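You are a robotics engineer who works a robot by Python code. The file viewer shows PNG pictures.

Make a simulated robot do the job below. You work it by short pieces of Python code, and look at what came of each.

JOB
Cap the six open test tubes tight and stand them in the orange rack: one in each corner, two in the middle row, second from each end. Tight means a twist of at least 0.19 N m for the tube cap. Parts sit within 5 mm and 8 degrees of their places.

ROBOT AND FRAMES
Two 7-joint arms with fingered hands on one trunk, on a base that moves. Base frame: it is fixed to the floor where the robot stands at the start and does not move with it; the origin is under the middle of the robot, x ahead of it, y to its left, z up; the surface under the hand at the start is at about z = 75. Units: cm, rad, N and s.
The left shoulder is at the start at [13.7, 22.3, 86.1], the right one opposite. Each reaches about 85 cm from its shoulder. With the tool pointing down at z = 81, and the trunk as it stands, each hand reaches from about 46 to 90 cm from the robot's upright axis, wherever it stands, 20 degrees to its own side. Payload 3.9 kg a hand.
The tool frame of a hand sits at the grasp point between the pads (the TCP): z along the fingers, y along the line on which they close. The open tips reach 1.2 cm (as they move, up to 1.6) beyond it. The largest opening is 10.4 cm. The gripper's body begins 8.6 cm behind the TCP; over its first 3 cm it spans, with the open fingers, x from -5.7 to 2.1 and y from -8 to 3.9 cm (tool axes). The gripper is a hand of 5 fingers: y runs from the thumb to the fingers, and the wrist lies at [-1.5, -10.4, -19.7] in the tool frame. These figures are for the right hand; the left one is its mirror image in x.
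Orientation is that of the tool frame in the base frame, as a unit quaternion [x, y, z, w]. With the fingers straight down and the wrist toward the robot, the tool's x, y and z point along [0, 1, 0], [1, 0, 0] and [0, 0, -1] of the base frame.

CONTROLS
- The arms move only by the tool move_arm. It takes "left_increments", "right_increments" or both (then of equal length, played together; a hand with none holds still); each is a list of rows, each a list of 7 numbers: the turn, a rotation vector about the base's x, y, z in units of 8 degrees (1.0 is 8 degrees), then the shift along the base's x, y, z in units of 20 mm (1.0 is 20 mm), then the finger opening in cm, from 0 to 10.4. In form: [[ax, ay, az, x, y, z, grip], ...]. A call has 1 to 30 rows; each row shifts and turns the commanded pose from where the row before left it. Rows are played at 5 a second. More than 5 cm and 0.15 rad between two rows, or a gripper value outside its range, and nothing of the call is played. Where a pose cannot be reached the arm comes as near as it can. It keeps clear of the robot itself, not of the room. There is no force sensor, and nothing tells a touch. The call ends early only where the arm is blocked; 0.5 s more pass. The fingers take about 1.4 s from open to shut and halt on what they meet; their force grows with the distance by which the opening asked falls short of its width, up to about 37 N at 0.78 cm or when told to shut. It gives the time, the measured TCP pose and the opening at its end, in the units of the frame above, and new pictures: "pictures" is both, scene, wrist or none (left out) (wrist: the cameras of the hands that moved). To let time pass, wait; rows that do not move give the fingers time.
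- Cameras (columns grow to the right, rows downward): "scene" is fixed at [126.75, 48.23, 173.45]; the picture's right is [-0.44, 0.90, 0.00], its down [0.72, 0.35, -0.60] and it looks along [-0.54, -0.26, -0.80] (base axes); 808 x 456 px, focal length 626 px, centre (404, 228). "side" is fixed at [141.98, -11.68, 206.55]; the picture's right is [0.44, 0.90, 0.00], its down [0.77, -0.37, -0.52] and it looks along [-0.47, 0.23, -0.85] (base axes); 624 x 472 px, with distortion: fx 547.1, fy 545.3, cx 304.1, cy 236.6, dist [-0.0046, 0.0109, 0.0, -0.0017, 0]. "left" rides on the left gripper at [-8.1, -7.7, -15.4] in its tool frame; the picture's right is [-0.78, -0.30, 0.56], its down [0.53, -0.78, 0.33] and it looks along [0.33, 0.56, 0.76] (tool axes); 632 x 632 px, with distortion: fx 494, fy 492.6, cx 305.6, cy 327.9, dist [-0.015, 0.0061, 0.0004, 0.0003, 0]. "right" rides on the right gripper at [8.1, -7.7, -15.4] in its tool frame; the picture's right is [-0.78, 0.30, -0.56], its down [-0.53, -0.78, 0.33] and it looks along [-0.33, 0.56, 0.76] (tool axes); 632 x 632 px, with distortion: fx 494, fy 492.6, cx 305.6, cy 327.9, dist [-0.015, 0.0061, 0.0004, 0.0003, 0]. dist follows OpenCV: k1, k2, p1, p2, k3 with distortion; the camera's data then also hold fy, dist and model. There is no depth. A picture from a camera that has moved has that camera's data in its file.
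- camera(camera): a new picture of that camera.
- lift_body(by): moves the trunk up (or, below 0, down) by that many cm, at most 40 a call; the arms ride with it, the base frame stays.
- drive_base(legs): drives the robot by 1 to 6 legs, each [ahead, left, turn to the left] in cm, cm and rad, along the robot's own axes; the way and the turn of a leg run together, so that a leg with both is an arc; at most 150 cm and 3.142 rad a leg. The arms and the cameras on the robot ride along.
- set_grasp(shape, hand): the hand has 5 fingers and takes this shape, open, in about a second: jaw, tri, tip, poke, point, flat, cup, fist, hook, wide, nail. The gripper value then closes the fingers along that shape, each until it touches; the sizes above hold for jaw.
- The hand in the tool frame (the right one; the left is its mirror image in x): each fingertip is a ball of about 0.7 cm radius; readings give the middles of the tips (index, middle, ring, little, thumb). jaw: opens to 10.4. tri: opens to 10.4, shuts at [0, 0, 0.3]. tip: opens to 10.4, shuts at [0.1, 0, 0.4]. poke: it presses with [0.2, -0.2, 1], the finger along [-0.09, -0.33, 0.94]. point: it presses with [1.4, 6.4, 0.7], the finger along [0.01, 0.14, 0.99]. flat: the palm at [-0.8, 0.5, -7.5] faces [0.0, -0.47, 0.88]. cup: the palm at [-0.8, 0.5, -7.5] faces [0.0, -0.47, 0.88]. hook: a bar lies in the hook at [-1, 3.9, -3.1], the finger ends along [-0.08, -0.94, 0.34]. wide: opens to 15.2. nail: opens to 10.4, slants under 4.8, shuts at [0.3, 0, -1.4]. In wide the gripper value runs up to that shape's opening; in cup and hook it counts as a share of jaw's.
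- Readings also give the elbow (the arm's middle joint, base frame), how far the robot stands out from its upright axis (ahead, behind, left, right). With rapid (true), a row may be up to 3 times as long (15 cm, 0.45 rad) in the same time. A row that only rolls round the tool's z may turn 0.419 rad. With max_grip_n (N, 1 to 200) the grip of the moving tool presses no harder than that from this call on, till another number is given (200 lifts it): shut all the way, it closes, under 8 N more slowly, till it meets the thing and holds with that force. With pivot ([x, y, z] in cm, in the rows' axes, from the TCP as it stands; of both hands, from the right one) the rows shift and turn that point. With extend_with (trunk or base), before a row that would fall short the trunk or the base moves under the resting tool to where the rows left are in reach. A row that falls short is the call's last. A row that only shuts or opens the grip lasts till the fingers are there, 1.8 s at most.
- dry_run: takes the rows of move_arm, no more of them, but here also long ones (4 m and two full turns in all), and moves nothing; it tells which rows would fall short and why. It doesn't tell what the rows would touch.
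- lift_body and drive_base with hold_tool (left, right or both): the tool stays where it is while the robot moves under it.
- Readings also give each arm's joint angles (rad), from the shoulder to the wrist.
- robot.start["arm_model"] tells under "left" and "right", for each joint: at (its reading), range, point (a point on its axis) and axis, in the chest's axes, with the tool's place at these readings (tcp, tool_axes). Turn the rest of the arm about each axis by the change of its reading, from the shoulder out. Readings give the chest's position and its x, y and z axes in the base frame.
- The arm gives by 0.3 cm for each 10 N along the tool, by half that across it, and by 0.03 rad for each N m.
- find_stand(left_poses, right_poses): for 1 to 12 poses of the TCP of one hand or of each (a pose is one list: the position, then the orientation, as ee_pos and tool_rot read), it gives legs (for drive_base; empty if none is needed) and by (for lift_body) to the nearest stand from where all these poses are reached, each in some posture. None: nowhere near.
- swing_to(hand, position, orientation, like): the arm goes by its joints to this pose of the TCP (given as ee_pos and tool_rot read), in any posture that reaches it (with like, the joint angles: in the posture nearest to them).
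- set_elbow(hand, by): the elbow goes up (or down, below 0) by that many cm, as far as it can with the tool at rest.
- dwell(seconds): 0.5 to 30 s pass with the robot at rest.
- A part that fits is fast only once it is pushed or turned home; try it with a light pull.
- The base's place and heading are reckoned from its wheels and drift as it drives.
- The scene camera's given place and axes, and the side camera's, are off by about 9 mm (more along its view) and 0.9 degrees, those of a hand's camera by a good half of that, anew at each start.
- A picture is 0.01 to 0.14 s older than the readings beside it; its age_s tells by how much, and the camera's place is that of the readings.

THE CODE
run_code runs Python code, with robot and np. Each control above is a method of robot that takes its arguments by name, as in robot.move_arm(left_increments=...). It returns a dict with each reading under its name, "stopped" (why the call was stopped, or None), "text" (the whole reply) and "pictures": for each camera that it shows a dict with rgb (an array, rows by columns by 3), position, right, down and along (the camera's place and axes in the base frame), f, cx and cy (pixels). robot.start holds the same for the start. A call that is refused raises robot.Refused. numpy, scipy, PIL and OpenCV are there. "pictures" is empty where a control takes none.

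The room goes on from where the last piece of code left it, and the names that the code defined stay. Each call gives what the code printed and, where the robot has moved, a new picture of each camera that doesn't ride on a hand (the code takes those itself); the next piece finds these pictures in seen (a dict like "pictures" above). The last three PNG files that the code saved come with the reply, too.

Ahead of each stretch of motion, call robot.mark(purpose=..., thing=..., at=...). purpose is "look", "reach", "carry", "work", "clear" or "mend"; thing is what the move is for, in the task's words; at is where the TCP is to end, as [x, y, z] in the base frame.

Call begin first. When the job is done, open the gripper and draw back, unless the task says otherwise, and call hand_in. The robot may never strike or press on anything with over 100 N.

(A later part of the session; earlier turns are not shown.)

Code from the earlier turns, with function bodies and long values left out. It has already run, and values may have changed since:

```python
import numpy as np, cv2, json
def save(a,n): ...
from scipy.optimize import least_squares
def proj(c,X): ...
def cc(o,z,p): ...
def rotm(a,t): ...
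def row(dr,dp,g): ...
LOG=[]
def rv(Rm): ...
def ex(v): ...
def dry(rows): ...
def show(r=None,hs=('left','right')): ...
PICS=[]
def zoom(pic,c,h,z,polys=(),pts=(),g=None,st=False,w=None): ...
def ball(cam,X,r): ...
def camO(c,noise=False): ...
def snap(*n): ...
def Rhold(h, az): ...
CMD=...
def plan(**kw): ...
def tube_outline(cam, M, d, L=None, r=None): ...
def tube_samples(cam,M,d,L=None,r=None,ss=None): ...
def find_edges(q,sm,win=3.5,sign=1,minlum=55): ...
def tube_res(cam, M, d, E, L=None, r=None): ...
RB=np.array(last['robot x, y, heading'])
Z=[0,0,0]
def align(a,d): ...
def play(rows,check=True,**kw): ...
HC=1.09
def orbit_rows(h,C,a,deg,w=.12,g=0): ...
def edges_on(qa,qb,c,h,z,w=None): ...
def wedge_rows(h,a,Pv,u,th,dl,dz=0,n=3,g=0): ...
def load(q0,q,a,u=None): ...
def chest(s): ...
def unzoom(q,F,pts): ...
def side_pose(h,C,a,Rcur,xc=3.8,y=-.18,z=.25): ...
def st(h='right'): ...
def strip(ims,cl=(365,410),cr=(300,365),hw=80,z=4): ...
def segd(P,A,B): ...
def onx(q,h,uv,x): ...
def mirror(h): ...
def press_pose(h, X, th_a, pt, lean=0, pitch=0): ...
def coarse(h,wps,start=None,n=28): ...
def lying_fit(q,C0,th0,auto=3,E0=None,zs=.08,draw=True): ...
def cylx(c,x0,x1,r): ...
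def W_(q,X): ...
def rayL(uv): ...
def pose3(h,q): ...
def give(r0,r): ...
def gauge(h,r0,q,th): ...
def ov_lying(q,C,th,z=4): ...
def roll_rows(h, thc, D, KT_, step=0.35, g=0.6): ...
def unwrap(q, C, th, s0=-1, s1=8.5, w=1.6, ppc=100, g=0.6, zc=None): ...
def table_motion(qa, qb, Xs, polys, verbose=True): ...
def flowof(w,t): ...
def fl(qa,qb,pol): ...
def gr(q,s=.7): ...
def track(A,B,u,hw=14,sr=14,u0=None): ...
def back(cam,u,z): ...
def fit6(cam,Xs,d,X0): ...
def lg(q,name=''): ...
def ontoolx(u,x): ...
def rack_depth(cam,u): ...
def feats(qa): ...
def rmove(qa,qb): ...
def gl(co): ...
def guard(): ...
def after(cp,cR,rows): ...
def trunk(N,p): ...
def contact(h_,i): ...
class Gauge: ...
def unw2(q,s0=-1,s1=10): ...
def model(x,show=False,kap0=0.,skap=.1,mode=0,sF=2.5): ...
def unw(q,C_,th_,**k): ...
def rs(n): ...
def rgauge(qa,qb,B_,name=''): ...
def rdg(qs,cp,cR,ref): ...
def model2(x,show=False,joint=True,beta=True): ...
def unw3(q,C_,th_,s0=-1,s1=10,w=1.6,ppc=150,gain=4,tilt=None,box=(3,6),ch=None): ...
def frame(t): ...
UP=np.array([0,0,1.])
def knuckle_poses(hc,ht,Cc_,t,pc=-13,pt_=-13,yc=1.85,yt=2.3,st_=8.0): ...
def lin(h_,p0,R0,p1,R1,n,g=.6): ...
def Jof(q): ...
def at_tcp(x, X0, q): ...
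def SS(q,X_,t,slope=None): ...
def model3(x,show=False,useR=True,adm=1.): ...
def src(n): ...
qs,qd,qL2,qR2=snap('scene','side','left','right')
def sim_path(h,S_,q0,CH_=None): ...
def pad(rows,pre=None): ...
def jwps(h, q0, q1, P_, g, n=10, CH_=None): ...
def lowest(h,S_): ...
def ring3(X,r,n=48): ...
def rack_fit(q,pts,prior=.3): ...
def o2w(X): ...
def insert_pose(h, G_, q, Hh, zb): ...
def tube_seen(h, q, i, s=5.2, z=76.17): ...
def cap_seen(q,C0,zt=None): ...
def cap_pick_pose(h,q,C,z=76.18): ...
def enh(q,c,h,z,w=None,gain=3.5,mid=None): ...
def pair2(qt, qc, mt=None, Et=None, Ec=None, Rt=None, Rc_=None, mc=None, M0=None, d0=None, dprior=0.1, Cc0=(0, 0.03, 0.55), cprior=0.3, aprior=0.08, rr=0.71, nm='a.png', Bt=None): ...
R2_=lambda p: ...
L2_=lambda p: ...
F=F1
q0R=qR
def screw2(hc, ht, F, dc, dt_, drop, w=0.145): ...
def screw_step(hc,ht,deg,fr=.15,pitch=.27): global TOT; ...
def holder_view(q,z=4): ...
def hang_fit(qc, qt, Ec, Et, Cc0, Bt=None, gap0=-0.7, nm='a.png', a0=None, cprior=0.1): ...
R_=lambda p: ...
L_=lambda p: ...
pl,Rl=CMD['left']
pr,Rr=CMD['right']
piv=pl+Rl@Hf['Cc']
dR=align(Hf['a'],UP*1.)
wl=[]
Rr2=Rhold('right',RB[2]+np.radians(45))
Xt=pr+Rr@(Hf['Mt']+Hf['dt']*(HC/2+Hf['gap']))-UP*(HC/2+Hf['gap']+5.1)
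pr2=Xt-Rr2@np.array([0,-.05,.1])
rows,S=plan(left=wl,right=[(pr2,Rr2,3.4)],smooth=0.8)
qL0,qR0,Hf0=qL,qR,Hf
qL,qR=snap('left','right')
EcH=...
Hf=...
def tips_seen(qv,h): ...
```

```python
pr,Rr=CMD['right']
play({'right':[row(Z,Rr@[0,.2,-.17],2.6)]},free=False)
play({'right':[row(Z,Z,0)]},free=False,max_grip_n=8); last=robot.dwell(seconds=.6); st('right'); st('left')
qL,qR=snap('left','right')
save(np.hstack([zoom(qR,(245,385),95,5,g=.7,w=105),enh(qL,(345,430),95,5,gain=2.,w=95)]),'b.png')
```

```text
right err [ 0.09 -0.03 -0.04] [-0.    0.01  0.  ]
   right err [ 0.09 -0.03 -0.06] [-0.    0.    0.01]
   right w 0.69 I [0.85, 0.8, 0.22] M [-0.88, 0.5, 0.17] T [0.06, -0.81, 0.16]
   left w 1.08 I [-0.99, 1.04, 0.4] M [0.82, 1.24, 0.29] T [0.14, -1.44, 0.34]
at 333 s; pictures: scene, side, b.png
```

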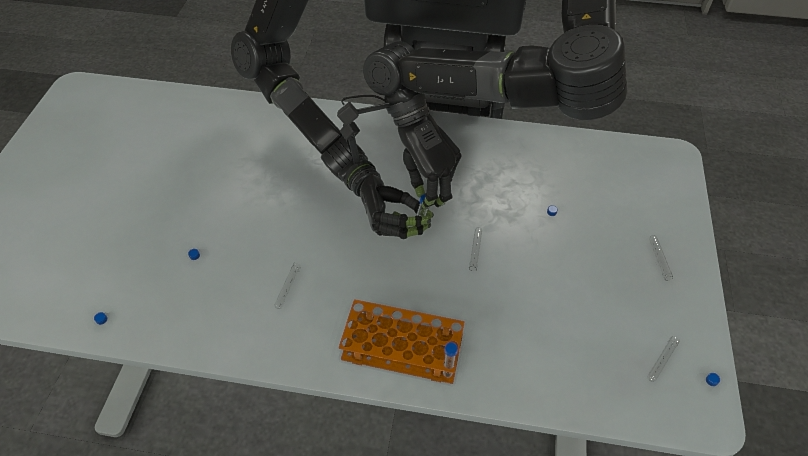

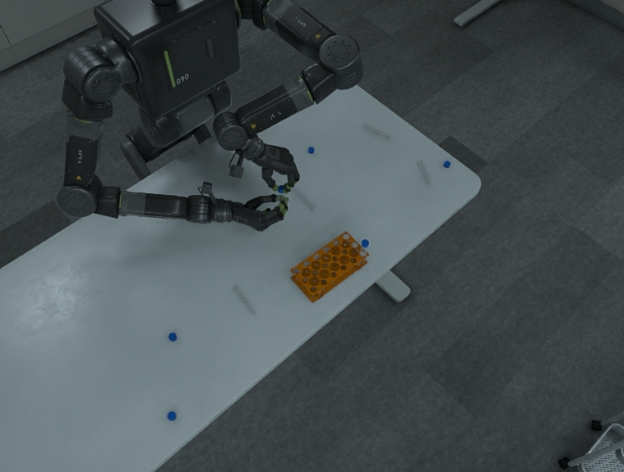

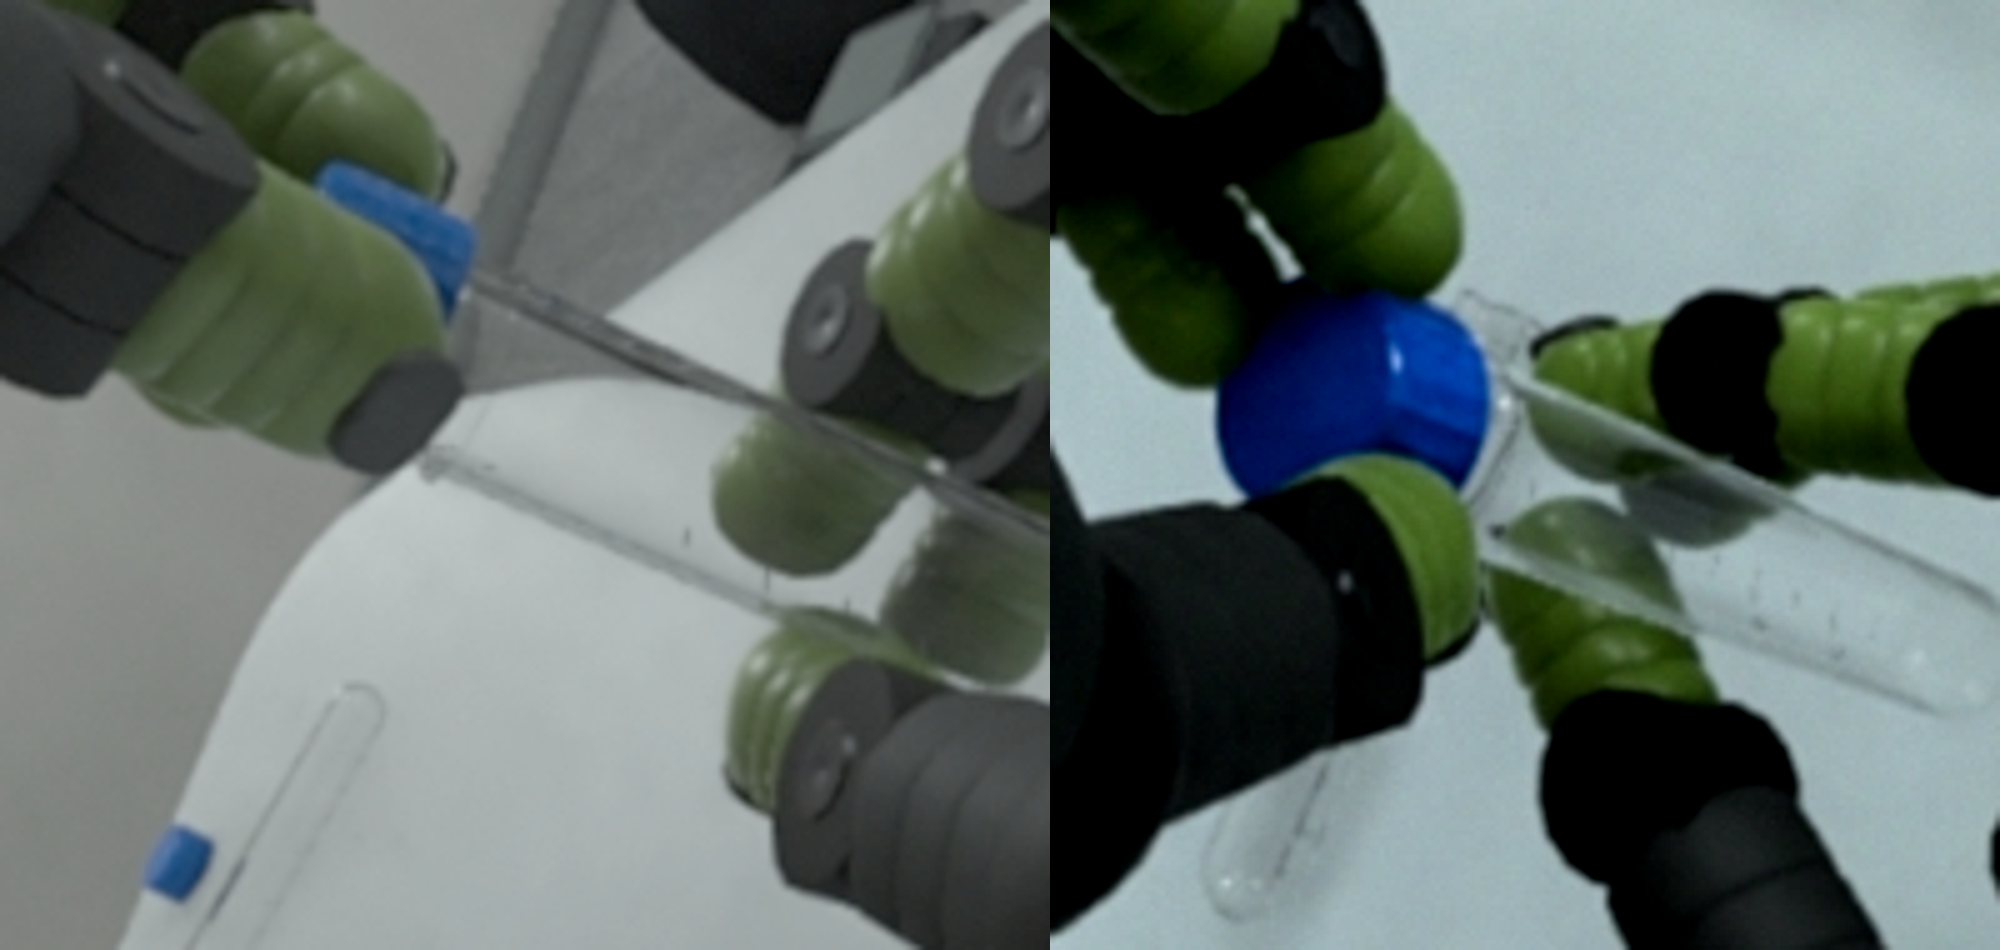

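```python
Hf1=hang_fit(qL,qR,[L_(p) for p in[(1780,485),(1900,552),(1975,600),(1950,717),(1850,690),(1720,645)]],[R_(p) for p in[(620,328),(750,390),(1000,505),(500,495),(750,610)]],np.array([.03,.02,.6]),[R_(p) for p in[(318,180),(335,160),(400,187),(470,225),(478,250),(455,310)]],gap0=-.63,cprior=.12)
for r in LOG:
    t=r['time']
    if 38<t<62 or 276<t<292 or 303<t: print(t,r['left_grip_width'],r['right_grip_width'],[r[h+'_fingertips'][k][1:] for h in(['left'] if t<62 else ['right']) for k in(0,1,4)])
```

```text
cap [63.96 21.99 91.36] a [-0.06  0.13  0.99] gap -0.70 in cap hand [0.07 0.05 0.78] [ 0.08  0.14 -0.99] 
in holder: mouth [ 5.06 -0.   -0.09] [ 0.99 -0.05  0.13] axis at x=0 [ 0.    0.25 -0.75] off [-0.14 -0.01  0.06] cost 14.3/69
38.6 3.2 0.96 [[2.27, 0.39], [2.3, 0.38], [-2.37, 0.29]]
40.4 1.11 0.96 [[1.21, 0.39], [1.01, 0.35], [-1.46, 0.32]]
42.3 1.04 0.93 [[1.08, 0.37], [1.01, 0.35], [-1.32, 0.23]]
46.9 1.0 0.93 [[0.97, 0.36], [1.01, 0.41], [-1.46, 0.29]]
48.6 1.0 0.93 [[0.97, 0.36], [1.09, 0.45], [-1.46, 0.29]]
49.6 1.0 0.92 [[0.97, 0.36], [1.09, 0.45], [-1.46, 0.29]]
50.1 1.0 0.93 [[0.97, 0.36], [1.09, 0.45], [-1.46, 0.29]]
53.4 1.04 0.91 [[0.97, 0.36], [1.09, 0.45], [-1.46, 0.29]]
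56.7 1.04 0.94 [[0.99, 0.41], [1.09, 0.45], [-1.46, 0.29]]
58.5 0.9 0.94 [[1.07, 0.34], [1.06, 0.39], [-1.38, 0.35]]
60.3 0.89 0.94 [[1.07, 0.34], [1.06, 0.39], [-1.38, 0.35]]
276.5 3.41 3.13 [[2.29, 0.43], [2.29, 0.37], [-2.37, 0.31]]
277.4 3.41 3.13 [[2.29, 0.43], [2.29, 0.37], [-2.37, 0.31]]
278.8 3.41 1.07 [[1.33, 0.4], [1.26, 0.42], [-1.44, 0.34]]
280.6 3.41 1.04 [[1.32, 0.47], [1.26, 0.42], [-1.31, 0.23]]
285.7 3.26 1.17 [[1.32, 0.47], [1.17, 0.42], [-1.31, 0.23]]
287.6 3.26 1.0 [[1.32, 0.47], [1.17, 0.42], [-1.4, 0.29]]
288.4 2.9 0.97 [[1.32, 0.47], [1.17, 0.42], [-1.4, 0.29]]
290.0 1.4 0.96 [[1.32, 0.47], [1.17, 0.42], [-1.29, 0.36]]
303.3 3.26 1.13 [[1.1, 0.41], [1.24, 0.43], [-1.28, 0.25]]
305.2 3.29 1.15 [[1.1, 0.41], [1.24, 0.43], [-1.28, 0.25]]
311.6 3.33 0.99 [[1.1, 0.41], [1.09, 0.36], [-1.28, 0.25]]
312.5 3.33 0.99 [[1.1, 0.41], [1.09, 0.36], [-1.28, 0.25]]
313.2 2.03 0.99 [[1.1, 0.41], [1.09, 0.36], [-1.28, 0.25]]
315.0 0.97 0.99 [[1.1, 0.41], [1.09, 0.36], [-1.28, 0.25]]
318.2 1.02 0.98 [[1.1, 0.41], [1.09, 0.36], [-1.28, 0.25]]
319.0 1.02 0.98 [[1.1, 0.41], [1.09, 0.36], [-1.28, 0.25]]
320.2 1.03 0.98 [[1.1, 0.41], [1.09, 0.36], [-1.28, 0.25]]
324.2 1.03 0.33 [[0.46, 0.47], [0.5, 0.24], [-0.59, 0.07]]
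326.1 1.09 3.54 [[2.52, 0.47], [2.46, 0.33], [-2.59, 0.23]]
330.2 1.09 3.43 [[2.52, 0.47], [2.46, 0.33], [-2.56, 0.3]]
331.0 1.09 2.87 [[1.96, 0.43], [2.05, 0.22], [-1.96, 0.34]]
332.3 1.09 0.87 [[1.04, 0.42], [0.97, 0.37], [-1.49, 0.33]]
at 333 s; pictures: a.png
```

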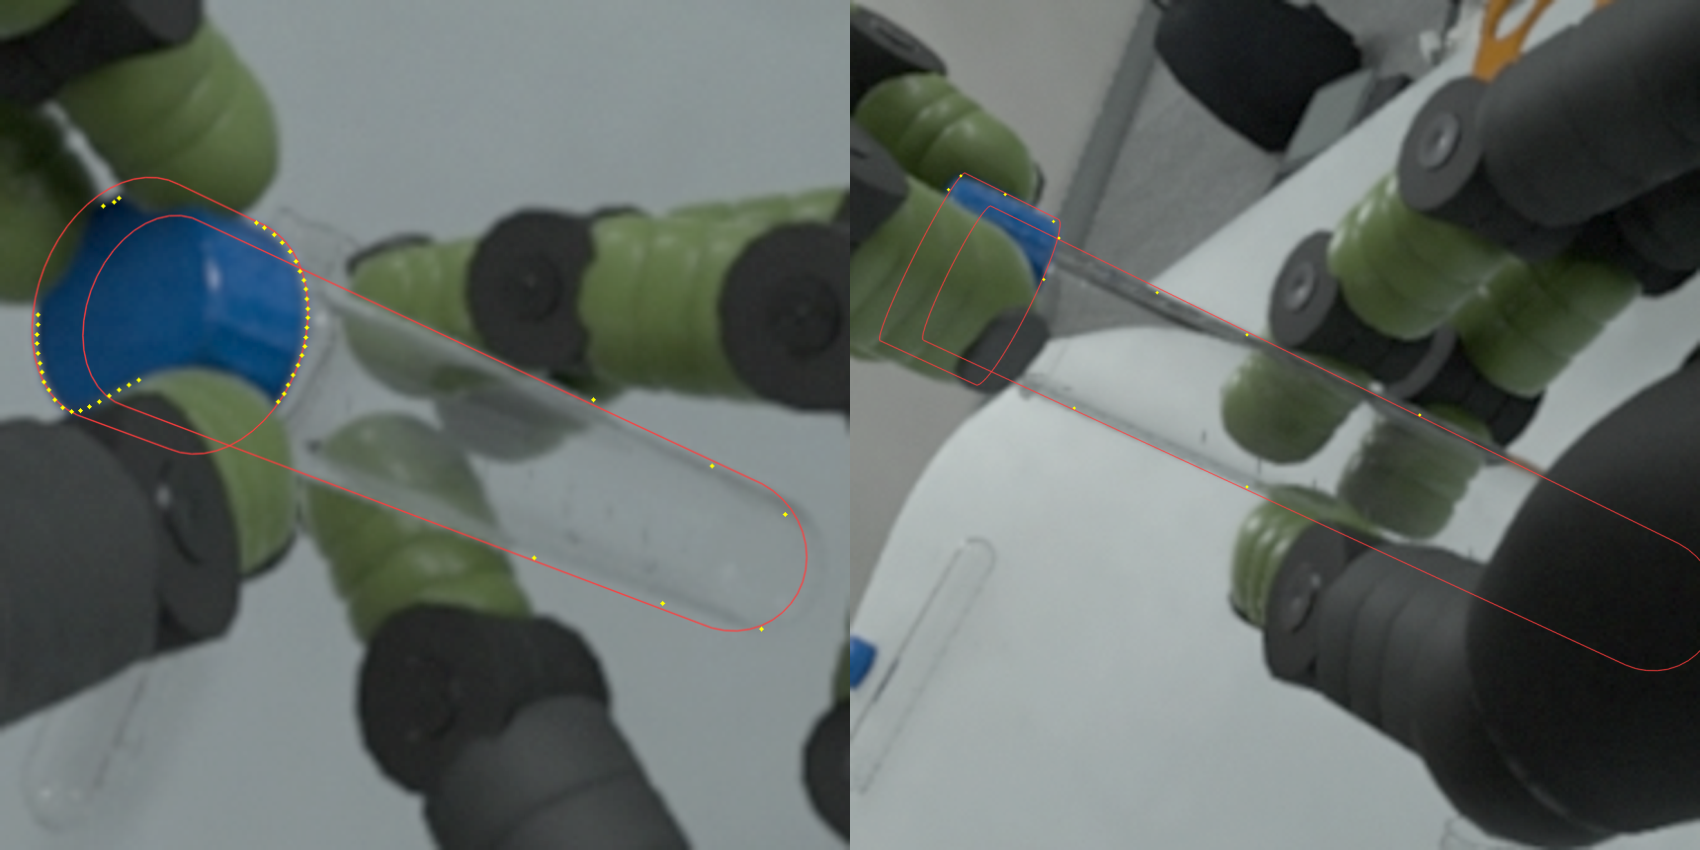

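```python
pr,Rr=CMD['right']
play({'right':[row(Z,Z,3.0),row(Z,Rr@[0,0,-.45],3.0)]},free=False)
qL,qR=snap('left','right'); st('left')
save(np.hstack([zoom(qR,(245,385),95,5,g=.7,w=105),enh(qL,(355,430),95,5,gain=2.,w=95)]),'b.png')
for q in(qL,qR): print(q['name'],q['tool'][0],q['p_cam'],q['state'][q['name']+'_ee_pos'],CMD[q['name']][0])
```

```text
right err [ 0.04 -0.15 -0.15] [-0.    0.    0.01]
   left w 1.09 I [-0.99, 1.04, 0.4] M [0.82, 1.24, 0.29] T [0.01, -1.57, 0.31]
left [64.   21.92 92.12] [64.05 22.01 92.11] [63.95, 21.83, 92.13] [63.97 21.82 92.2 ]
right [64.16 21.51 86.33] [64.22 21.52 86.33] [64.09, 21.49, 86.33] [64.05 21.64 86.48]
at 335 s; pictures: scene, side, b.png
```

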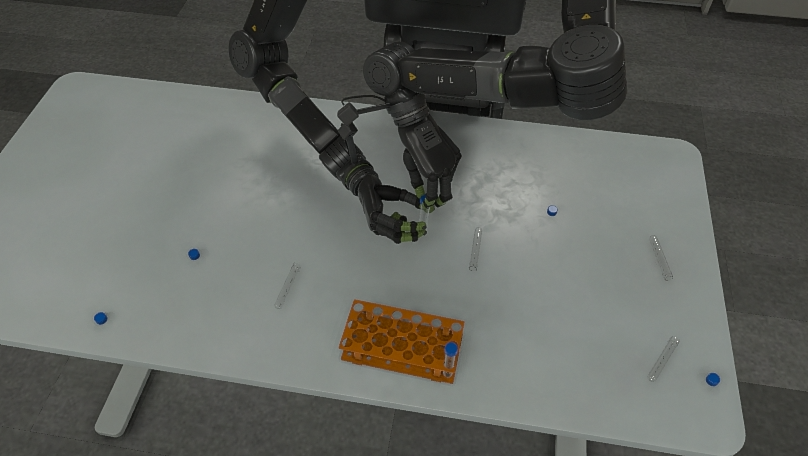

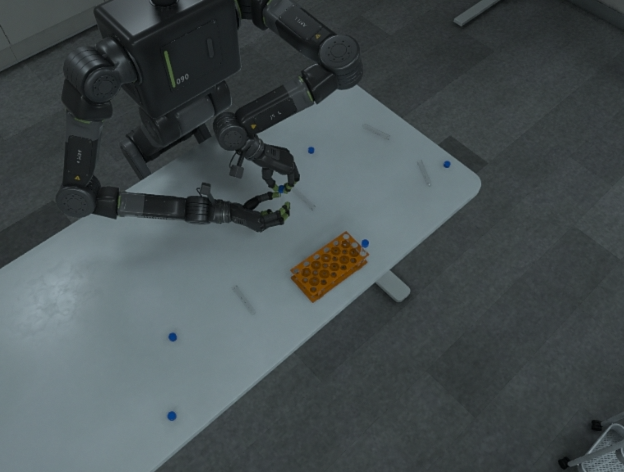

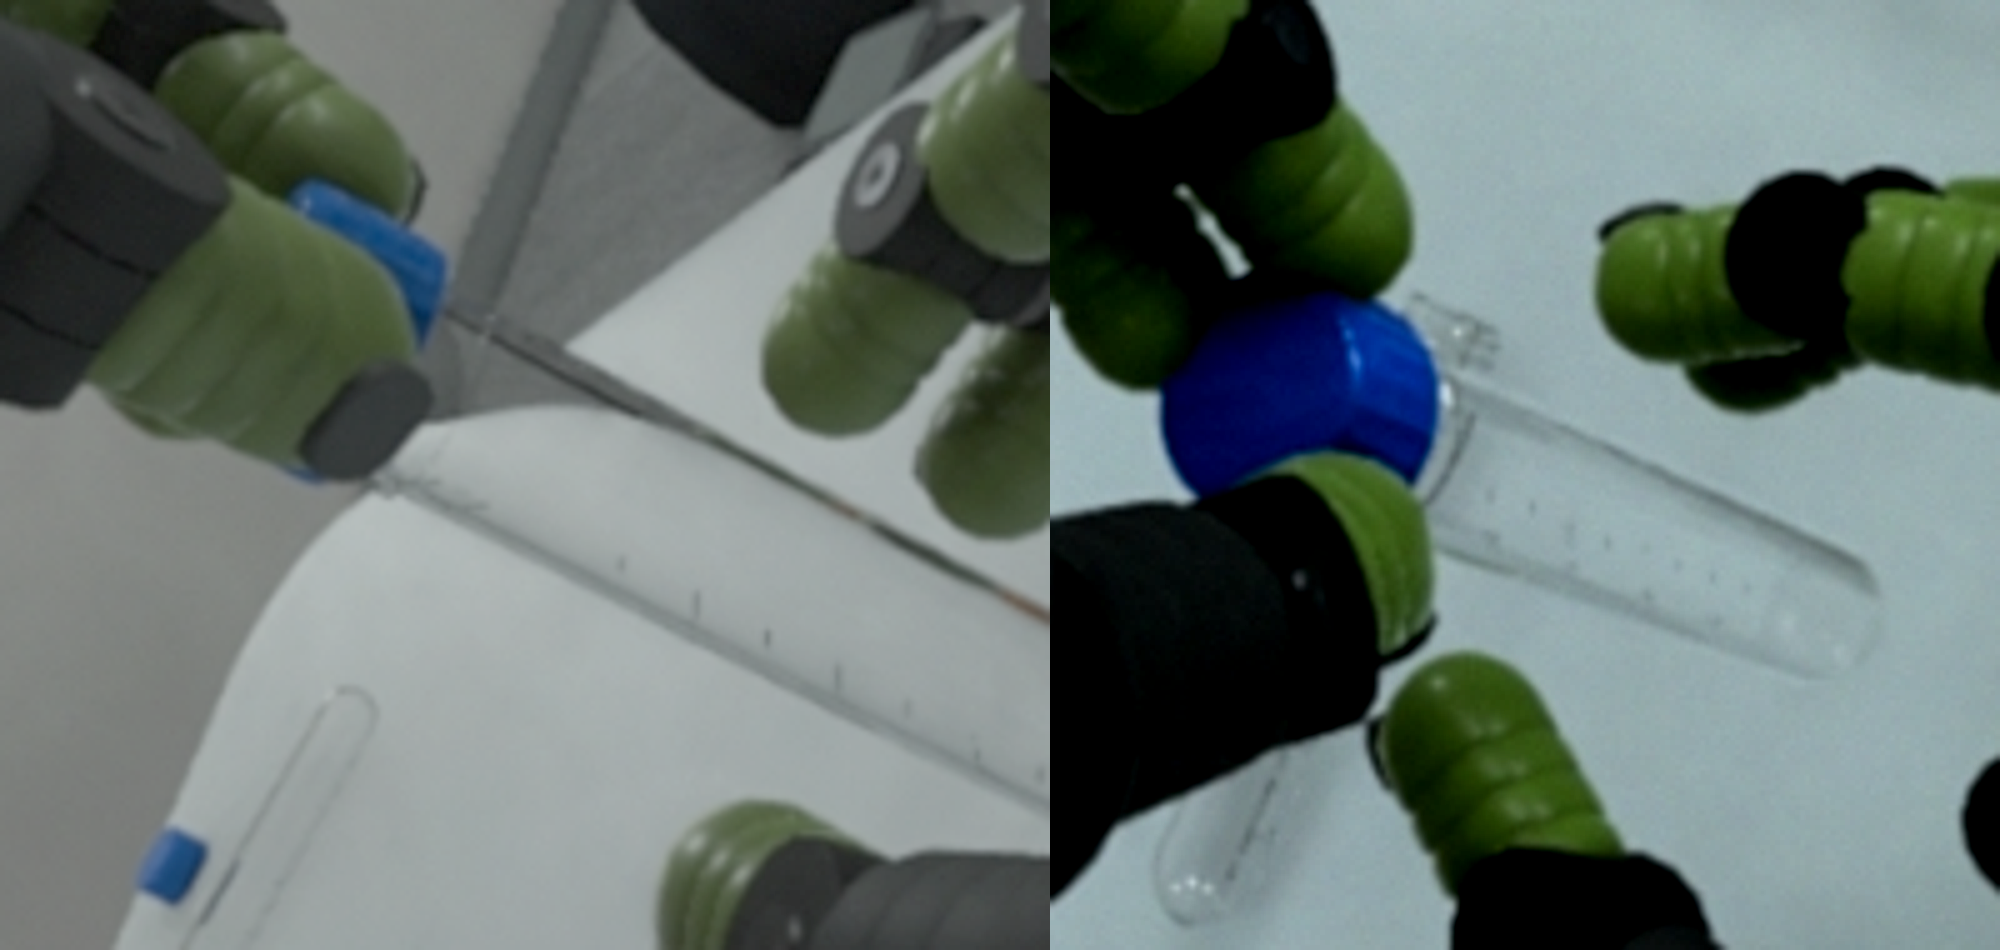

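```python
s_=src('hang_fit').replace("x[6:9]/.11]","x[6:9]/np.array([.1,.1,.3])]"); exec(s_)
L_=lambda p:cc((260,335),5,(p[0]-1050,p[1]))
Hf=hang_fit(qL,qR,[L_(p) for p in[(1550,425),(1700,492),(1830,552),(1868,578),(1883,615),(1865,657),(1825,680),(1750,660),(1650,622),(1520,575)]],[R_(p) for p in[(600,372),(800,480),(1000,588),(480,532),(750,668),(1000,793)]],np.array([.03,.01,.55]),[R_(p) for p in[(292,200),(308,180),(370,205),(432,245),(446,275),(438,310),(420,348),(290,472),(315,482)]],gap0=-.63,cprior=.04)
```

```text
cap [64.   21.95 91.51] a [-0.04  0.03  1.  ] gap -0.65 in cap hand [ 0.02 -0.01  0.61] [ 0.02  0.06 -1.  ] 
in holder: mouth [ 5.04 -0.    0.45] [ 1.   -0.04  0.03] axis at x=0 [0.   0.21 0.28] off [-0.11 -0.02  0.25] cost 35.0/78
at 335 s; pictures: a.png
```

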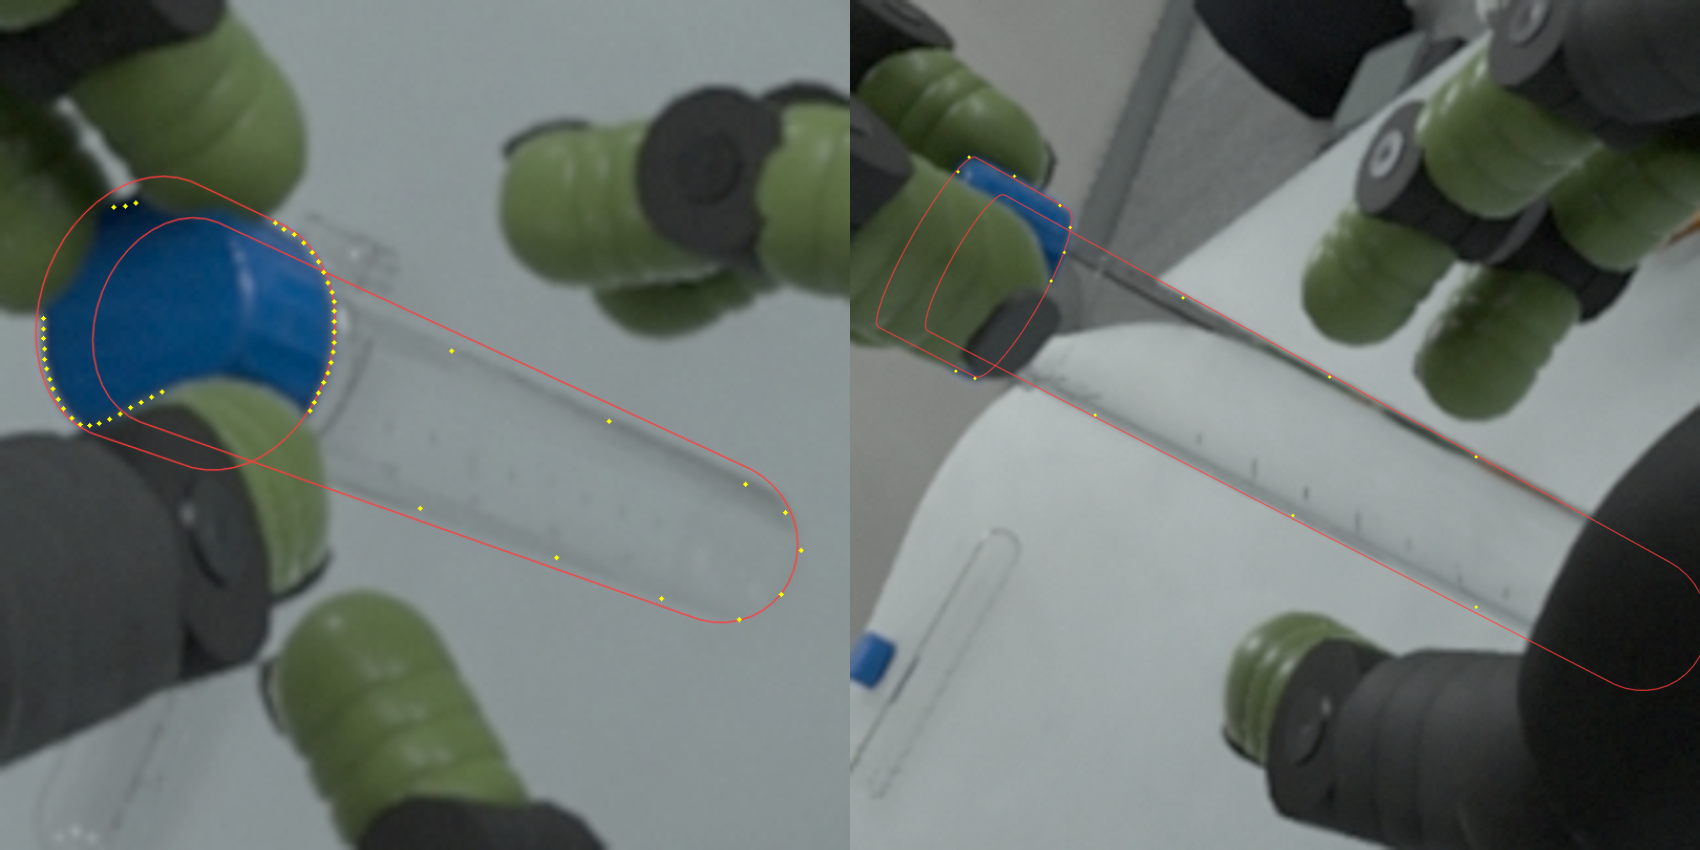

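```python
pr,Rr=CMD['right']; dR=align(Rr[:,0],Rr@Hf['dt'])
play({'right':[row(rv(dR),Rr@[0,.25,-.07],2.4)]},free=False)
q_=snap('right'); print(q_['tool'][0],CMD['right'][0])
play({'right':[row(Z,Z,0)]},free=False,max_grip_n=6); last=robot.dwell(seconds=.8); st('right'); st('left')
qL,qR=snap('left','right')
save(np.hstack([zoom(qR,(245,385),95,5,g=.7,w=105),enh(qL,(355,430),95,5,gain=2.,w=95)]),'b.png')
```

```text
right err [-0.03  0.03  0.  ] [ 0.    0.   -0.01]
[64.36 21.58 86.46] [64.31 21.6  86.48]
   right err [ 0.1  -0.16 -0.19] [ 0.  0. -0.]
   right w 1.06 I [0.78, 1.04, 0.39] M [-0.91, 1.03, 0.47] T [0.04, -1.38, 0.26]
   left w 1.09 I [-0.78, 1.0, 0.47] M [0.88, 1.14, 0.28] T [0.08, -1.46, 0.26]
at 338 s; pictures: scene, side, b.png
```

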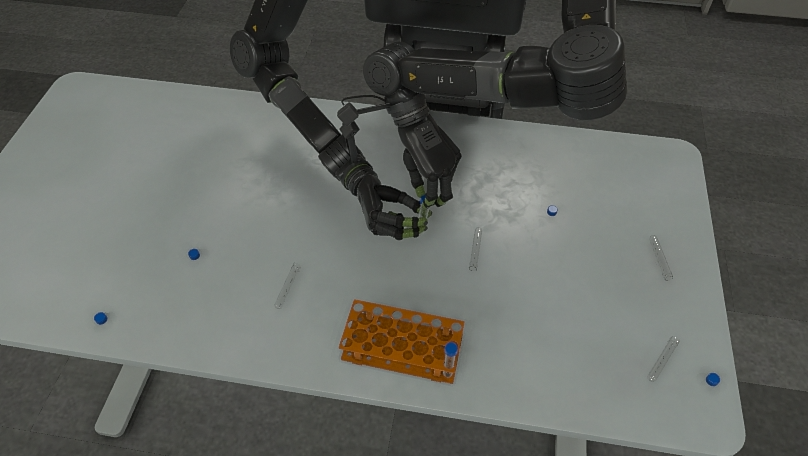

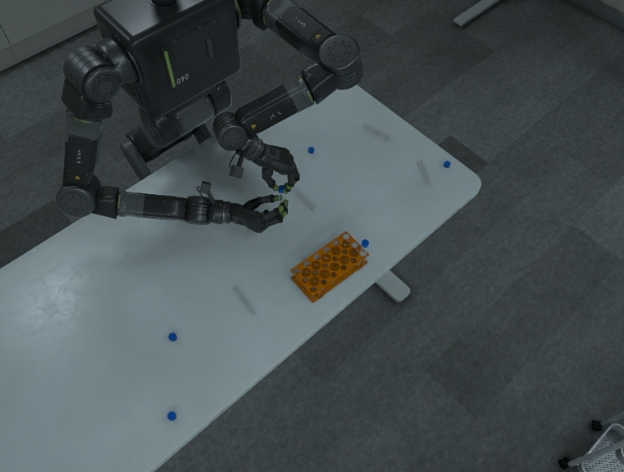

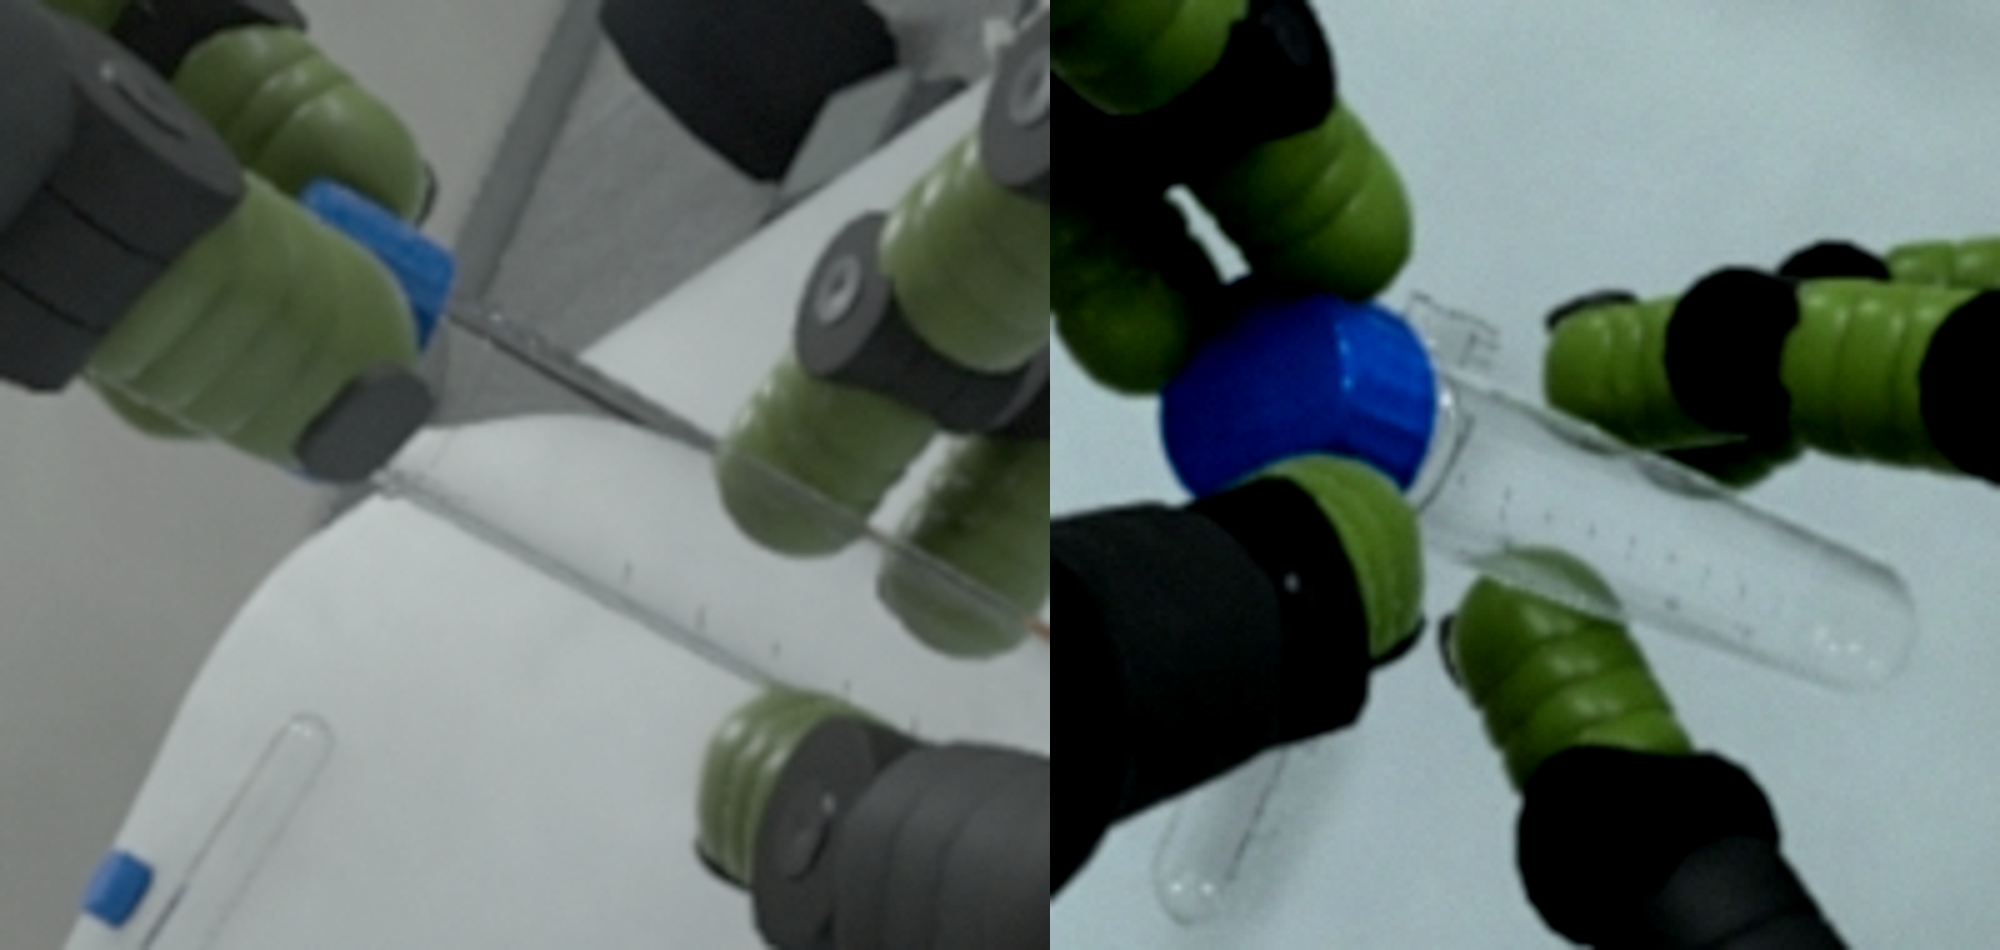

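```python
def held_fit(q,z0=.35,sl=0,y0=-.13,E0=None,it=3,xm=5.05):
    # tube in the side pinch, from the holder's own camera: depth z0 at the tips and slope, y taken from the pinch
    h=q['name']; p,Rm=q['tool']; cam=camO(q); sx=1 if h=='right' else -1
    def un(x): d=np.array([sx,0,x[1]]); d/=np.linalg.norm(d); return p+Rm@(np.array([0,y0,x[0]])+d*xm),Rm@d
    def edges(x,win):
        M,d=un(x); e=find_edges(q,tube_samples(cam,M,d,r=.78,ss=np.arange(1.6,5.3,.3)),win,sign=1,minlum=45); return e
    x=np.array([z0,sl])
    if E0 is None:
        best=max(((np.minimum(e[:,2],4).sum() if len(e:=edges([a,b],1.)) else 0),a,b) for a in z0+np.arange(-.6,.61,.1) for b in sl+np.arange(-.12,.121,.03)); x=np.array(best[1:])
    for k in range(it):
        E=np.array(E0) if (E0 is not None and k==0) else edges(x,1.5)
        if not len(E): print('no edges'); return None
        s=least_squares(lambda x_:np.r_[tube_res(cam,*un(x_),E,r=.78)/.7,(x_[1]-sl)/.15],x,loss='soft_l1'); x=s.x
    M,d=un(x); c=proj(cam,M-d*2.8)[0]
    return dict(z=x[0],sl=x[1],n=len(E),M=M,d=d,Mt=Rm.T@(M-p),dt=Rm.T@d,im=zoom(q,c,80,4,tube_outline(cam,M,d,r=.78)[:1],E,g=.7,w=110))
ims=[]
for q in [qR2,q0R,qR]:
    o=held_fit(q); print(q['state']['time'],o['z'],o['sl'],o['n']); ims.append(o['im'])
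save(np.vstack([np.hstack(ims[:2]),np.hstack([ims[2],ims[2]*0])]),'a.png')
Hf=hang_fit(qL,qR,[L_(p) for p in[(1750,500),(1850,548),(1900,577),(1917,620),(1898,667),(1855,692),(1750,665),(1660,630)]],[R_(p) for p in[(620,385),(700,430),(1000,600),(480,535),(750,680)]],np.array([.08,.04,.68]),[R_(p) for p in[(302,195),(320,178),(380,205),(440,245),(456,272),(445,305),(420,348)]],gap0=-.64,cprior=.06,nm='b.png')
```

```text
285.7 0.003929091831384909 -0.09966787020855865 11
319.0 0.5918152412402926 0.037456379533705855 11
337.7 -0.3133677001331217 0.11370321623688327 16
cap [63.98 22.02 91.41] a [-0.06  0.07  1.  ] gap -0.58 in cap hand [0.08 0.04 0.72] [ 0.06  0.09 -0.99] 
in holder: mouth [ 4.95 -0.    0.37] [ 1.   -0.01  0.05] axis at x=0 [0.   0.03 0.12] off [-0.13 -0.    0.15] cost 11.8/71
at 338 s; pictures: a.png, b.png
```

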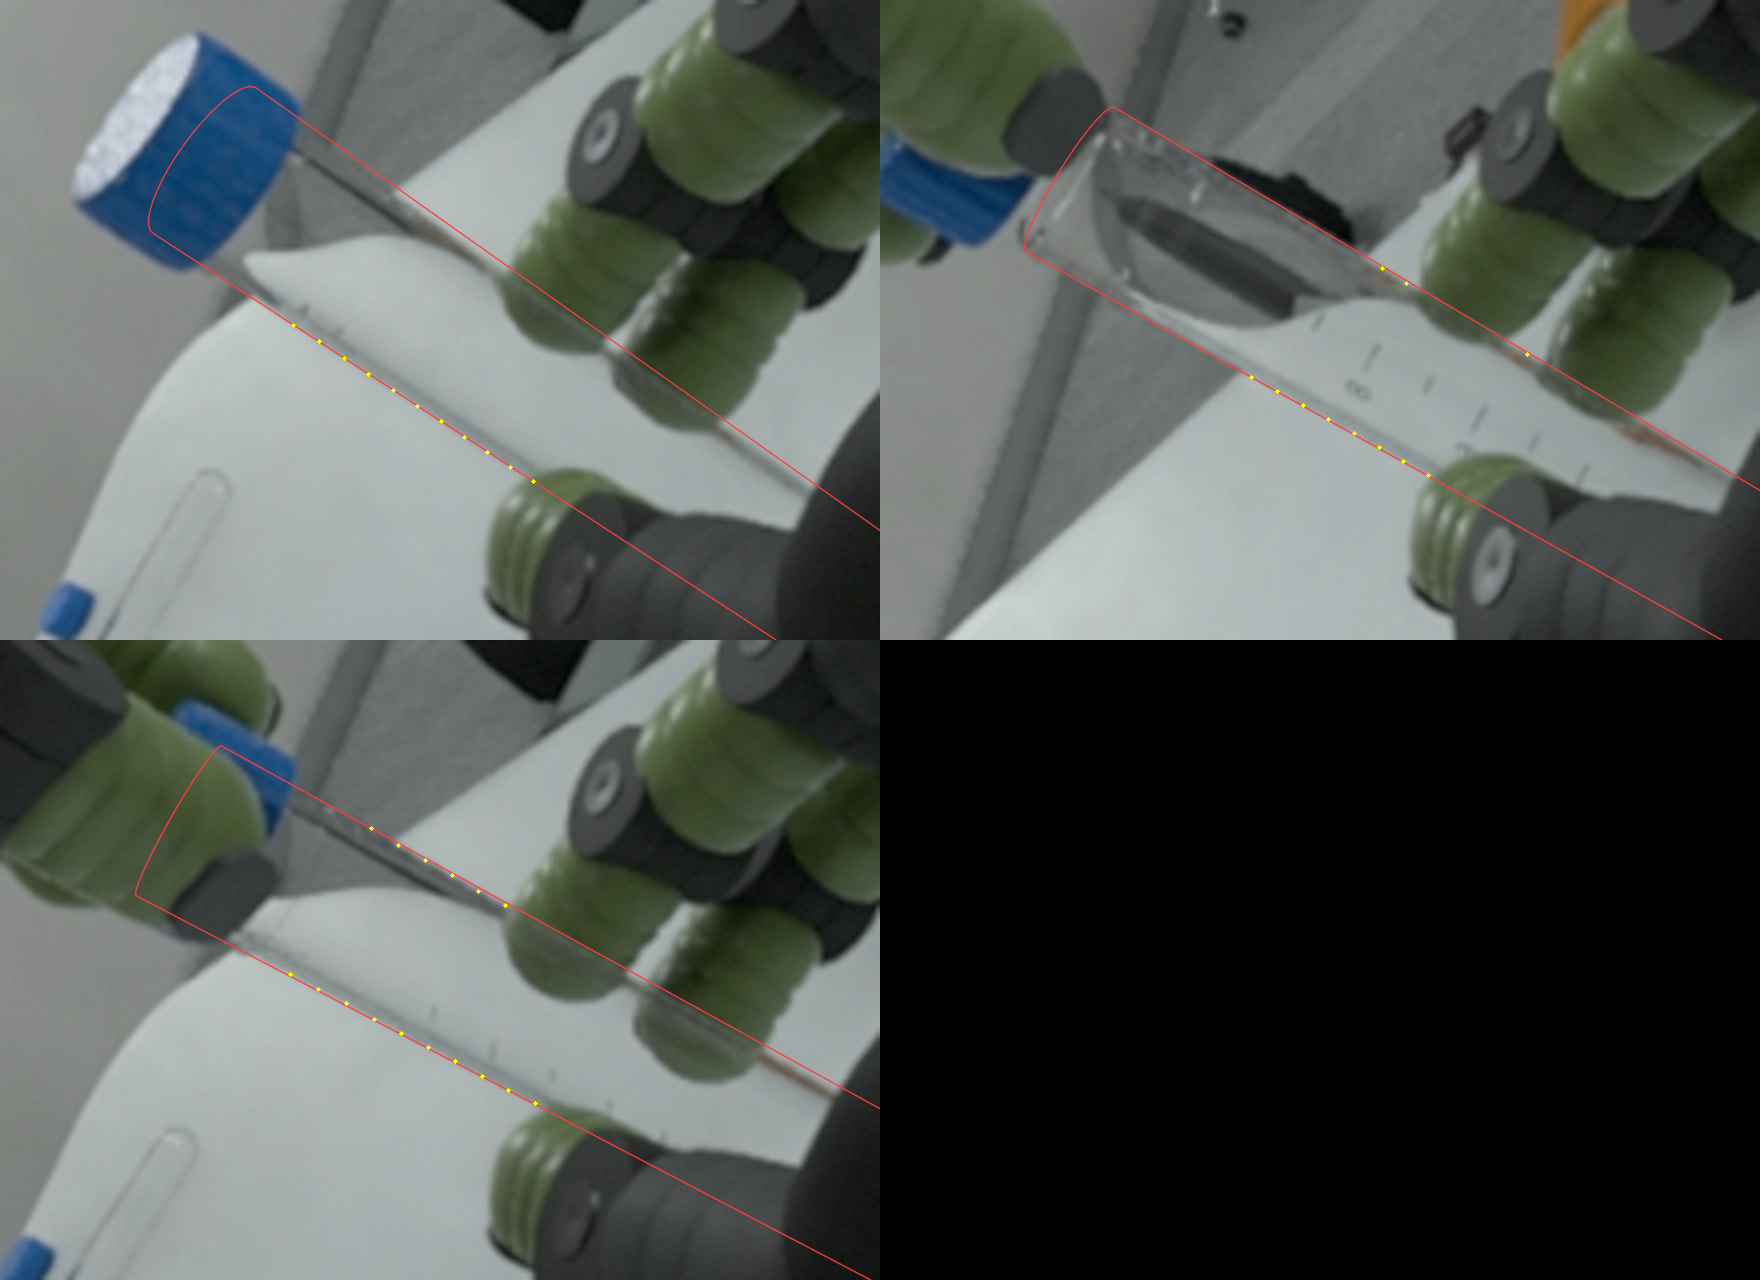

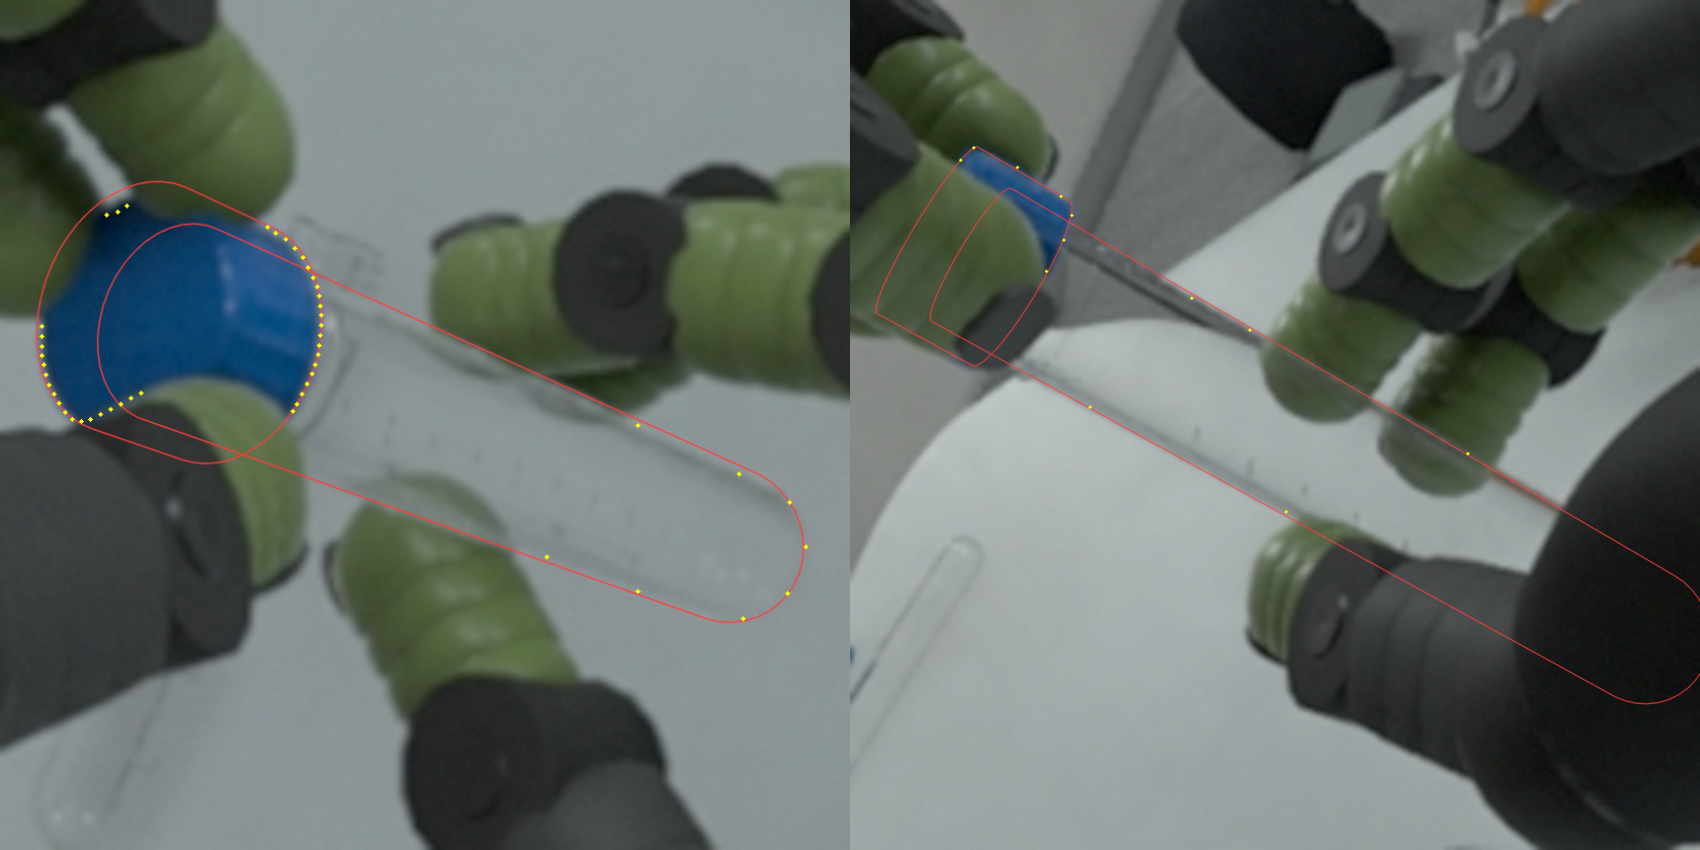

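```python
ims=[]
for q in PICS:
    t=q['state']['time']
    if q['name']=='left' and 46<t<61:
        o=held_fit(q); print(t,o and (round(o['z'],2),round(o['sl'],2),o['n']),q['state']['left_fingertips'][4]); 
        if o: ims.append(cv2.resize(o['im'],(660,480),interpolation=cv2.INTER_AREA))
ims=ims[::max(1,len(ims)//6)][:6]; ims+= [ims[0]*0]*(6-len(ims))
save(np.vstack([np.hstack(ims[:3]),np.hstack(ims[3:])]),'a.png')
for q in PICS:
    t=q['state']['time']
    if q['name']=='right' and (277<t<290.7 or 302<t<319):
        o=held_fit(q); print('R',t,o and (round(o['z'],2),round(o['sl'],2),o['n']),q['state']['right_grip_width'])
```

```text
46.9 (np.float64(0.56), np.float64(-0.04), 15) [0.03, -1.46, 0.29]
48.6 (np.float64(0.52), np.float64(0.01), 14) [0.03, -1.46, 0.29]
49.6 (np.float64(0.55), np.float64(0.01), 14) [0.03, -1.46, 0.29]
50.1 (np.float64(0.46), np.float64(0.05), 15) [0.03, -1.46, 0.29]
53.4 (np.float64(0.48), np.float64(0.0), 14) [0.03, -1.46, 0.29]
56.7 (np.float64(0.52), np.float64(-0.03), 15) [0.03, -1.46, 0.29]
58.5 (np.float64(0.4), np.float64(-0.0), 12) [0.08, -1.38, 0.35]
60.3 (np.float64(0.49), np.float64(-0.02), 11) [0.08, -1.38, 0.35]
R 279.4 (np.float64(0.54), np.float64(-0.12), 10) 1.14
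R 280.6 (np.float64(0.62), np.float64(-0.1), 13) 1.04
R 285.7 (np.float64(0.01), np.float64(-0.1), 11) 1.17
R 285.7 (np.float64(0.0), np.float64(-0.1), 11) 1.17
R 287.6 (np.float64(0.02), np.float64(-0.11), 13) 1.0
R 290.6 (np.float64(0.01), np.float64(-0.11), 11) 0.97
R 303.8 (np.float64(0.61), np.float64(0.02), 12) 1.16
R 305.2 (np.float64(0.59), np.float64(0.07), 12) 1.15
R 311.6 (np.float64(0.61), np.float64(-0.01), 13) 0.99
R 318.2 (np.float64(0.58), np.float64(0.04), 11) 0.98
at 338 s; pictures: a.png
```

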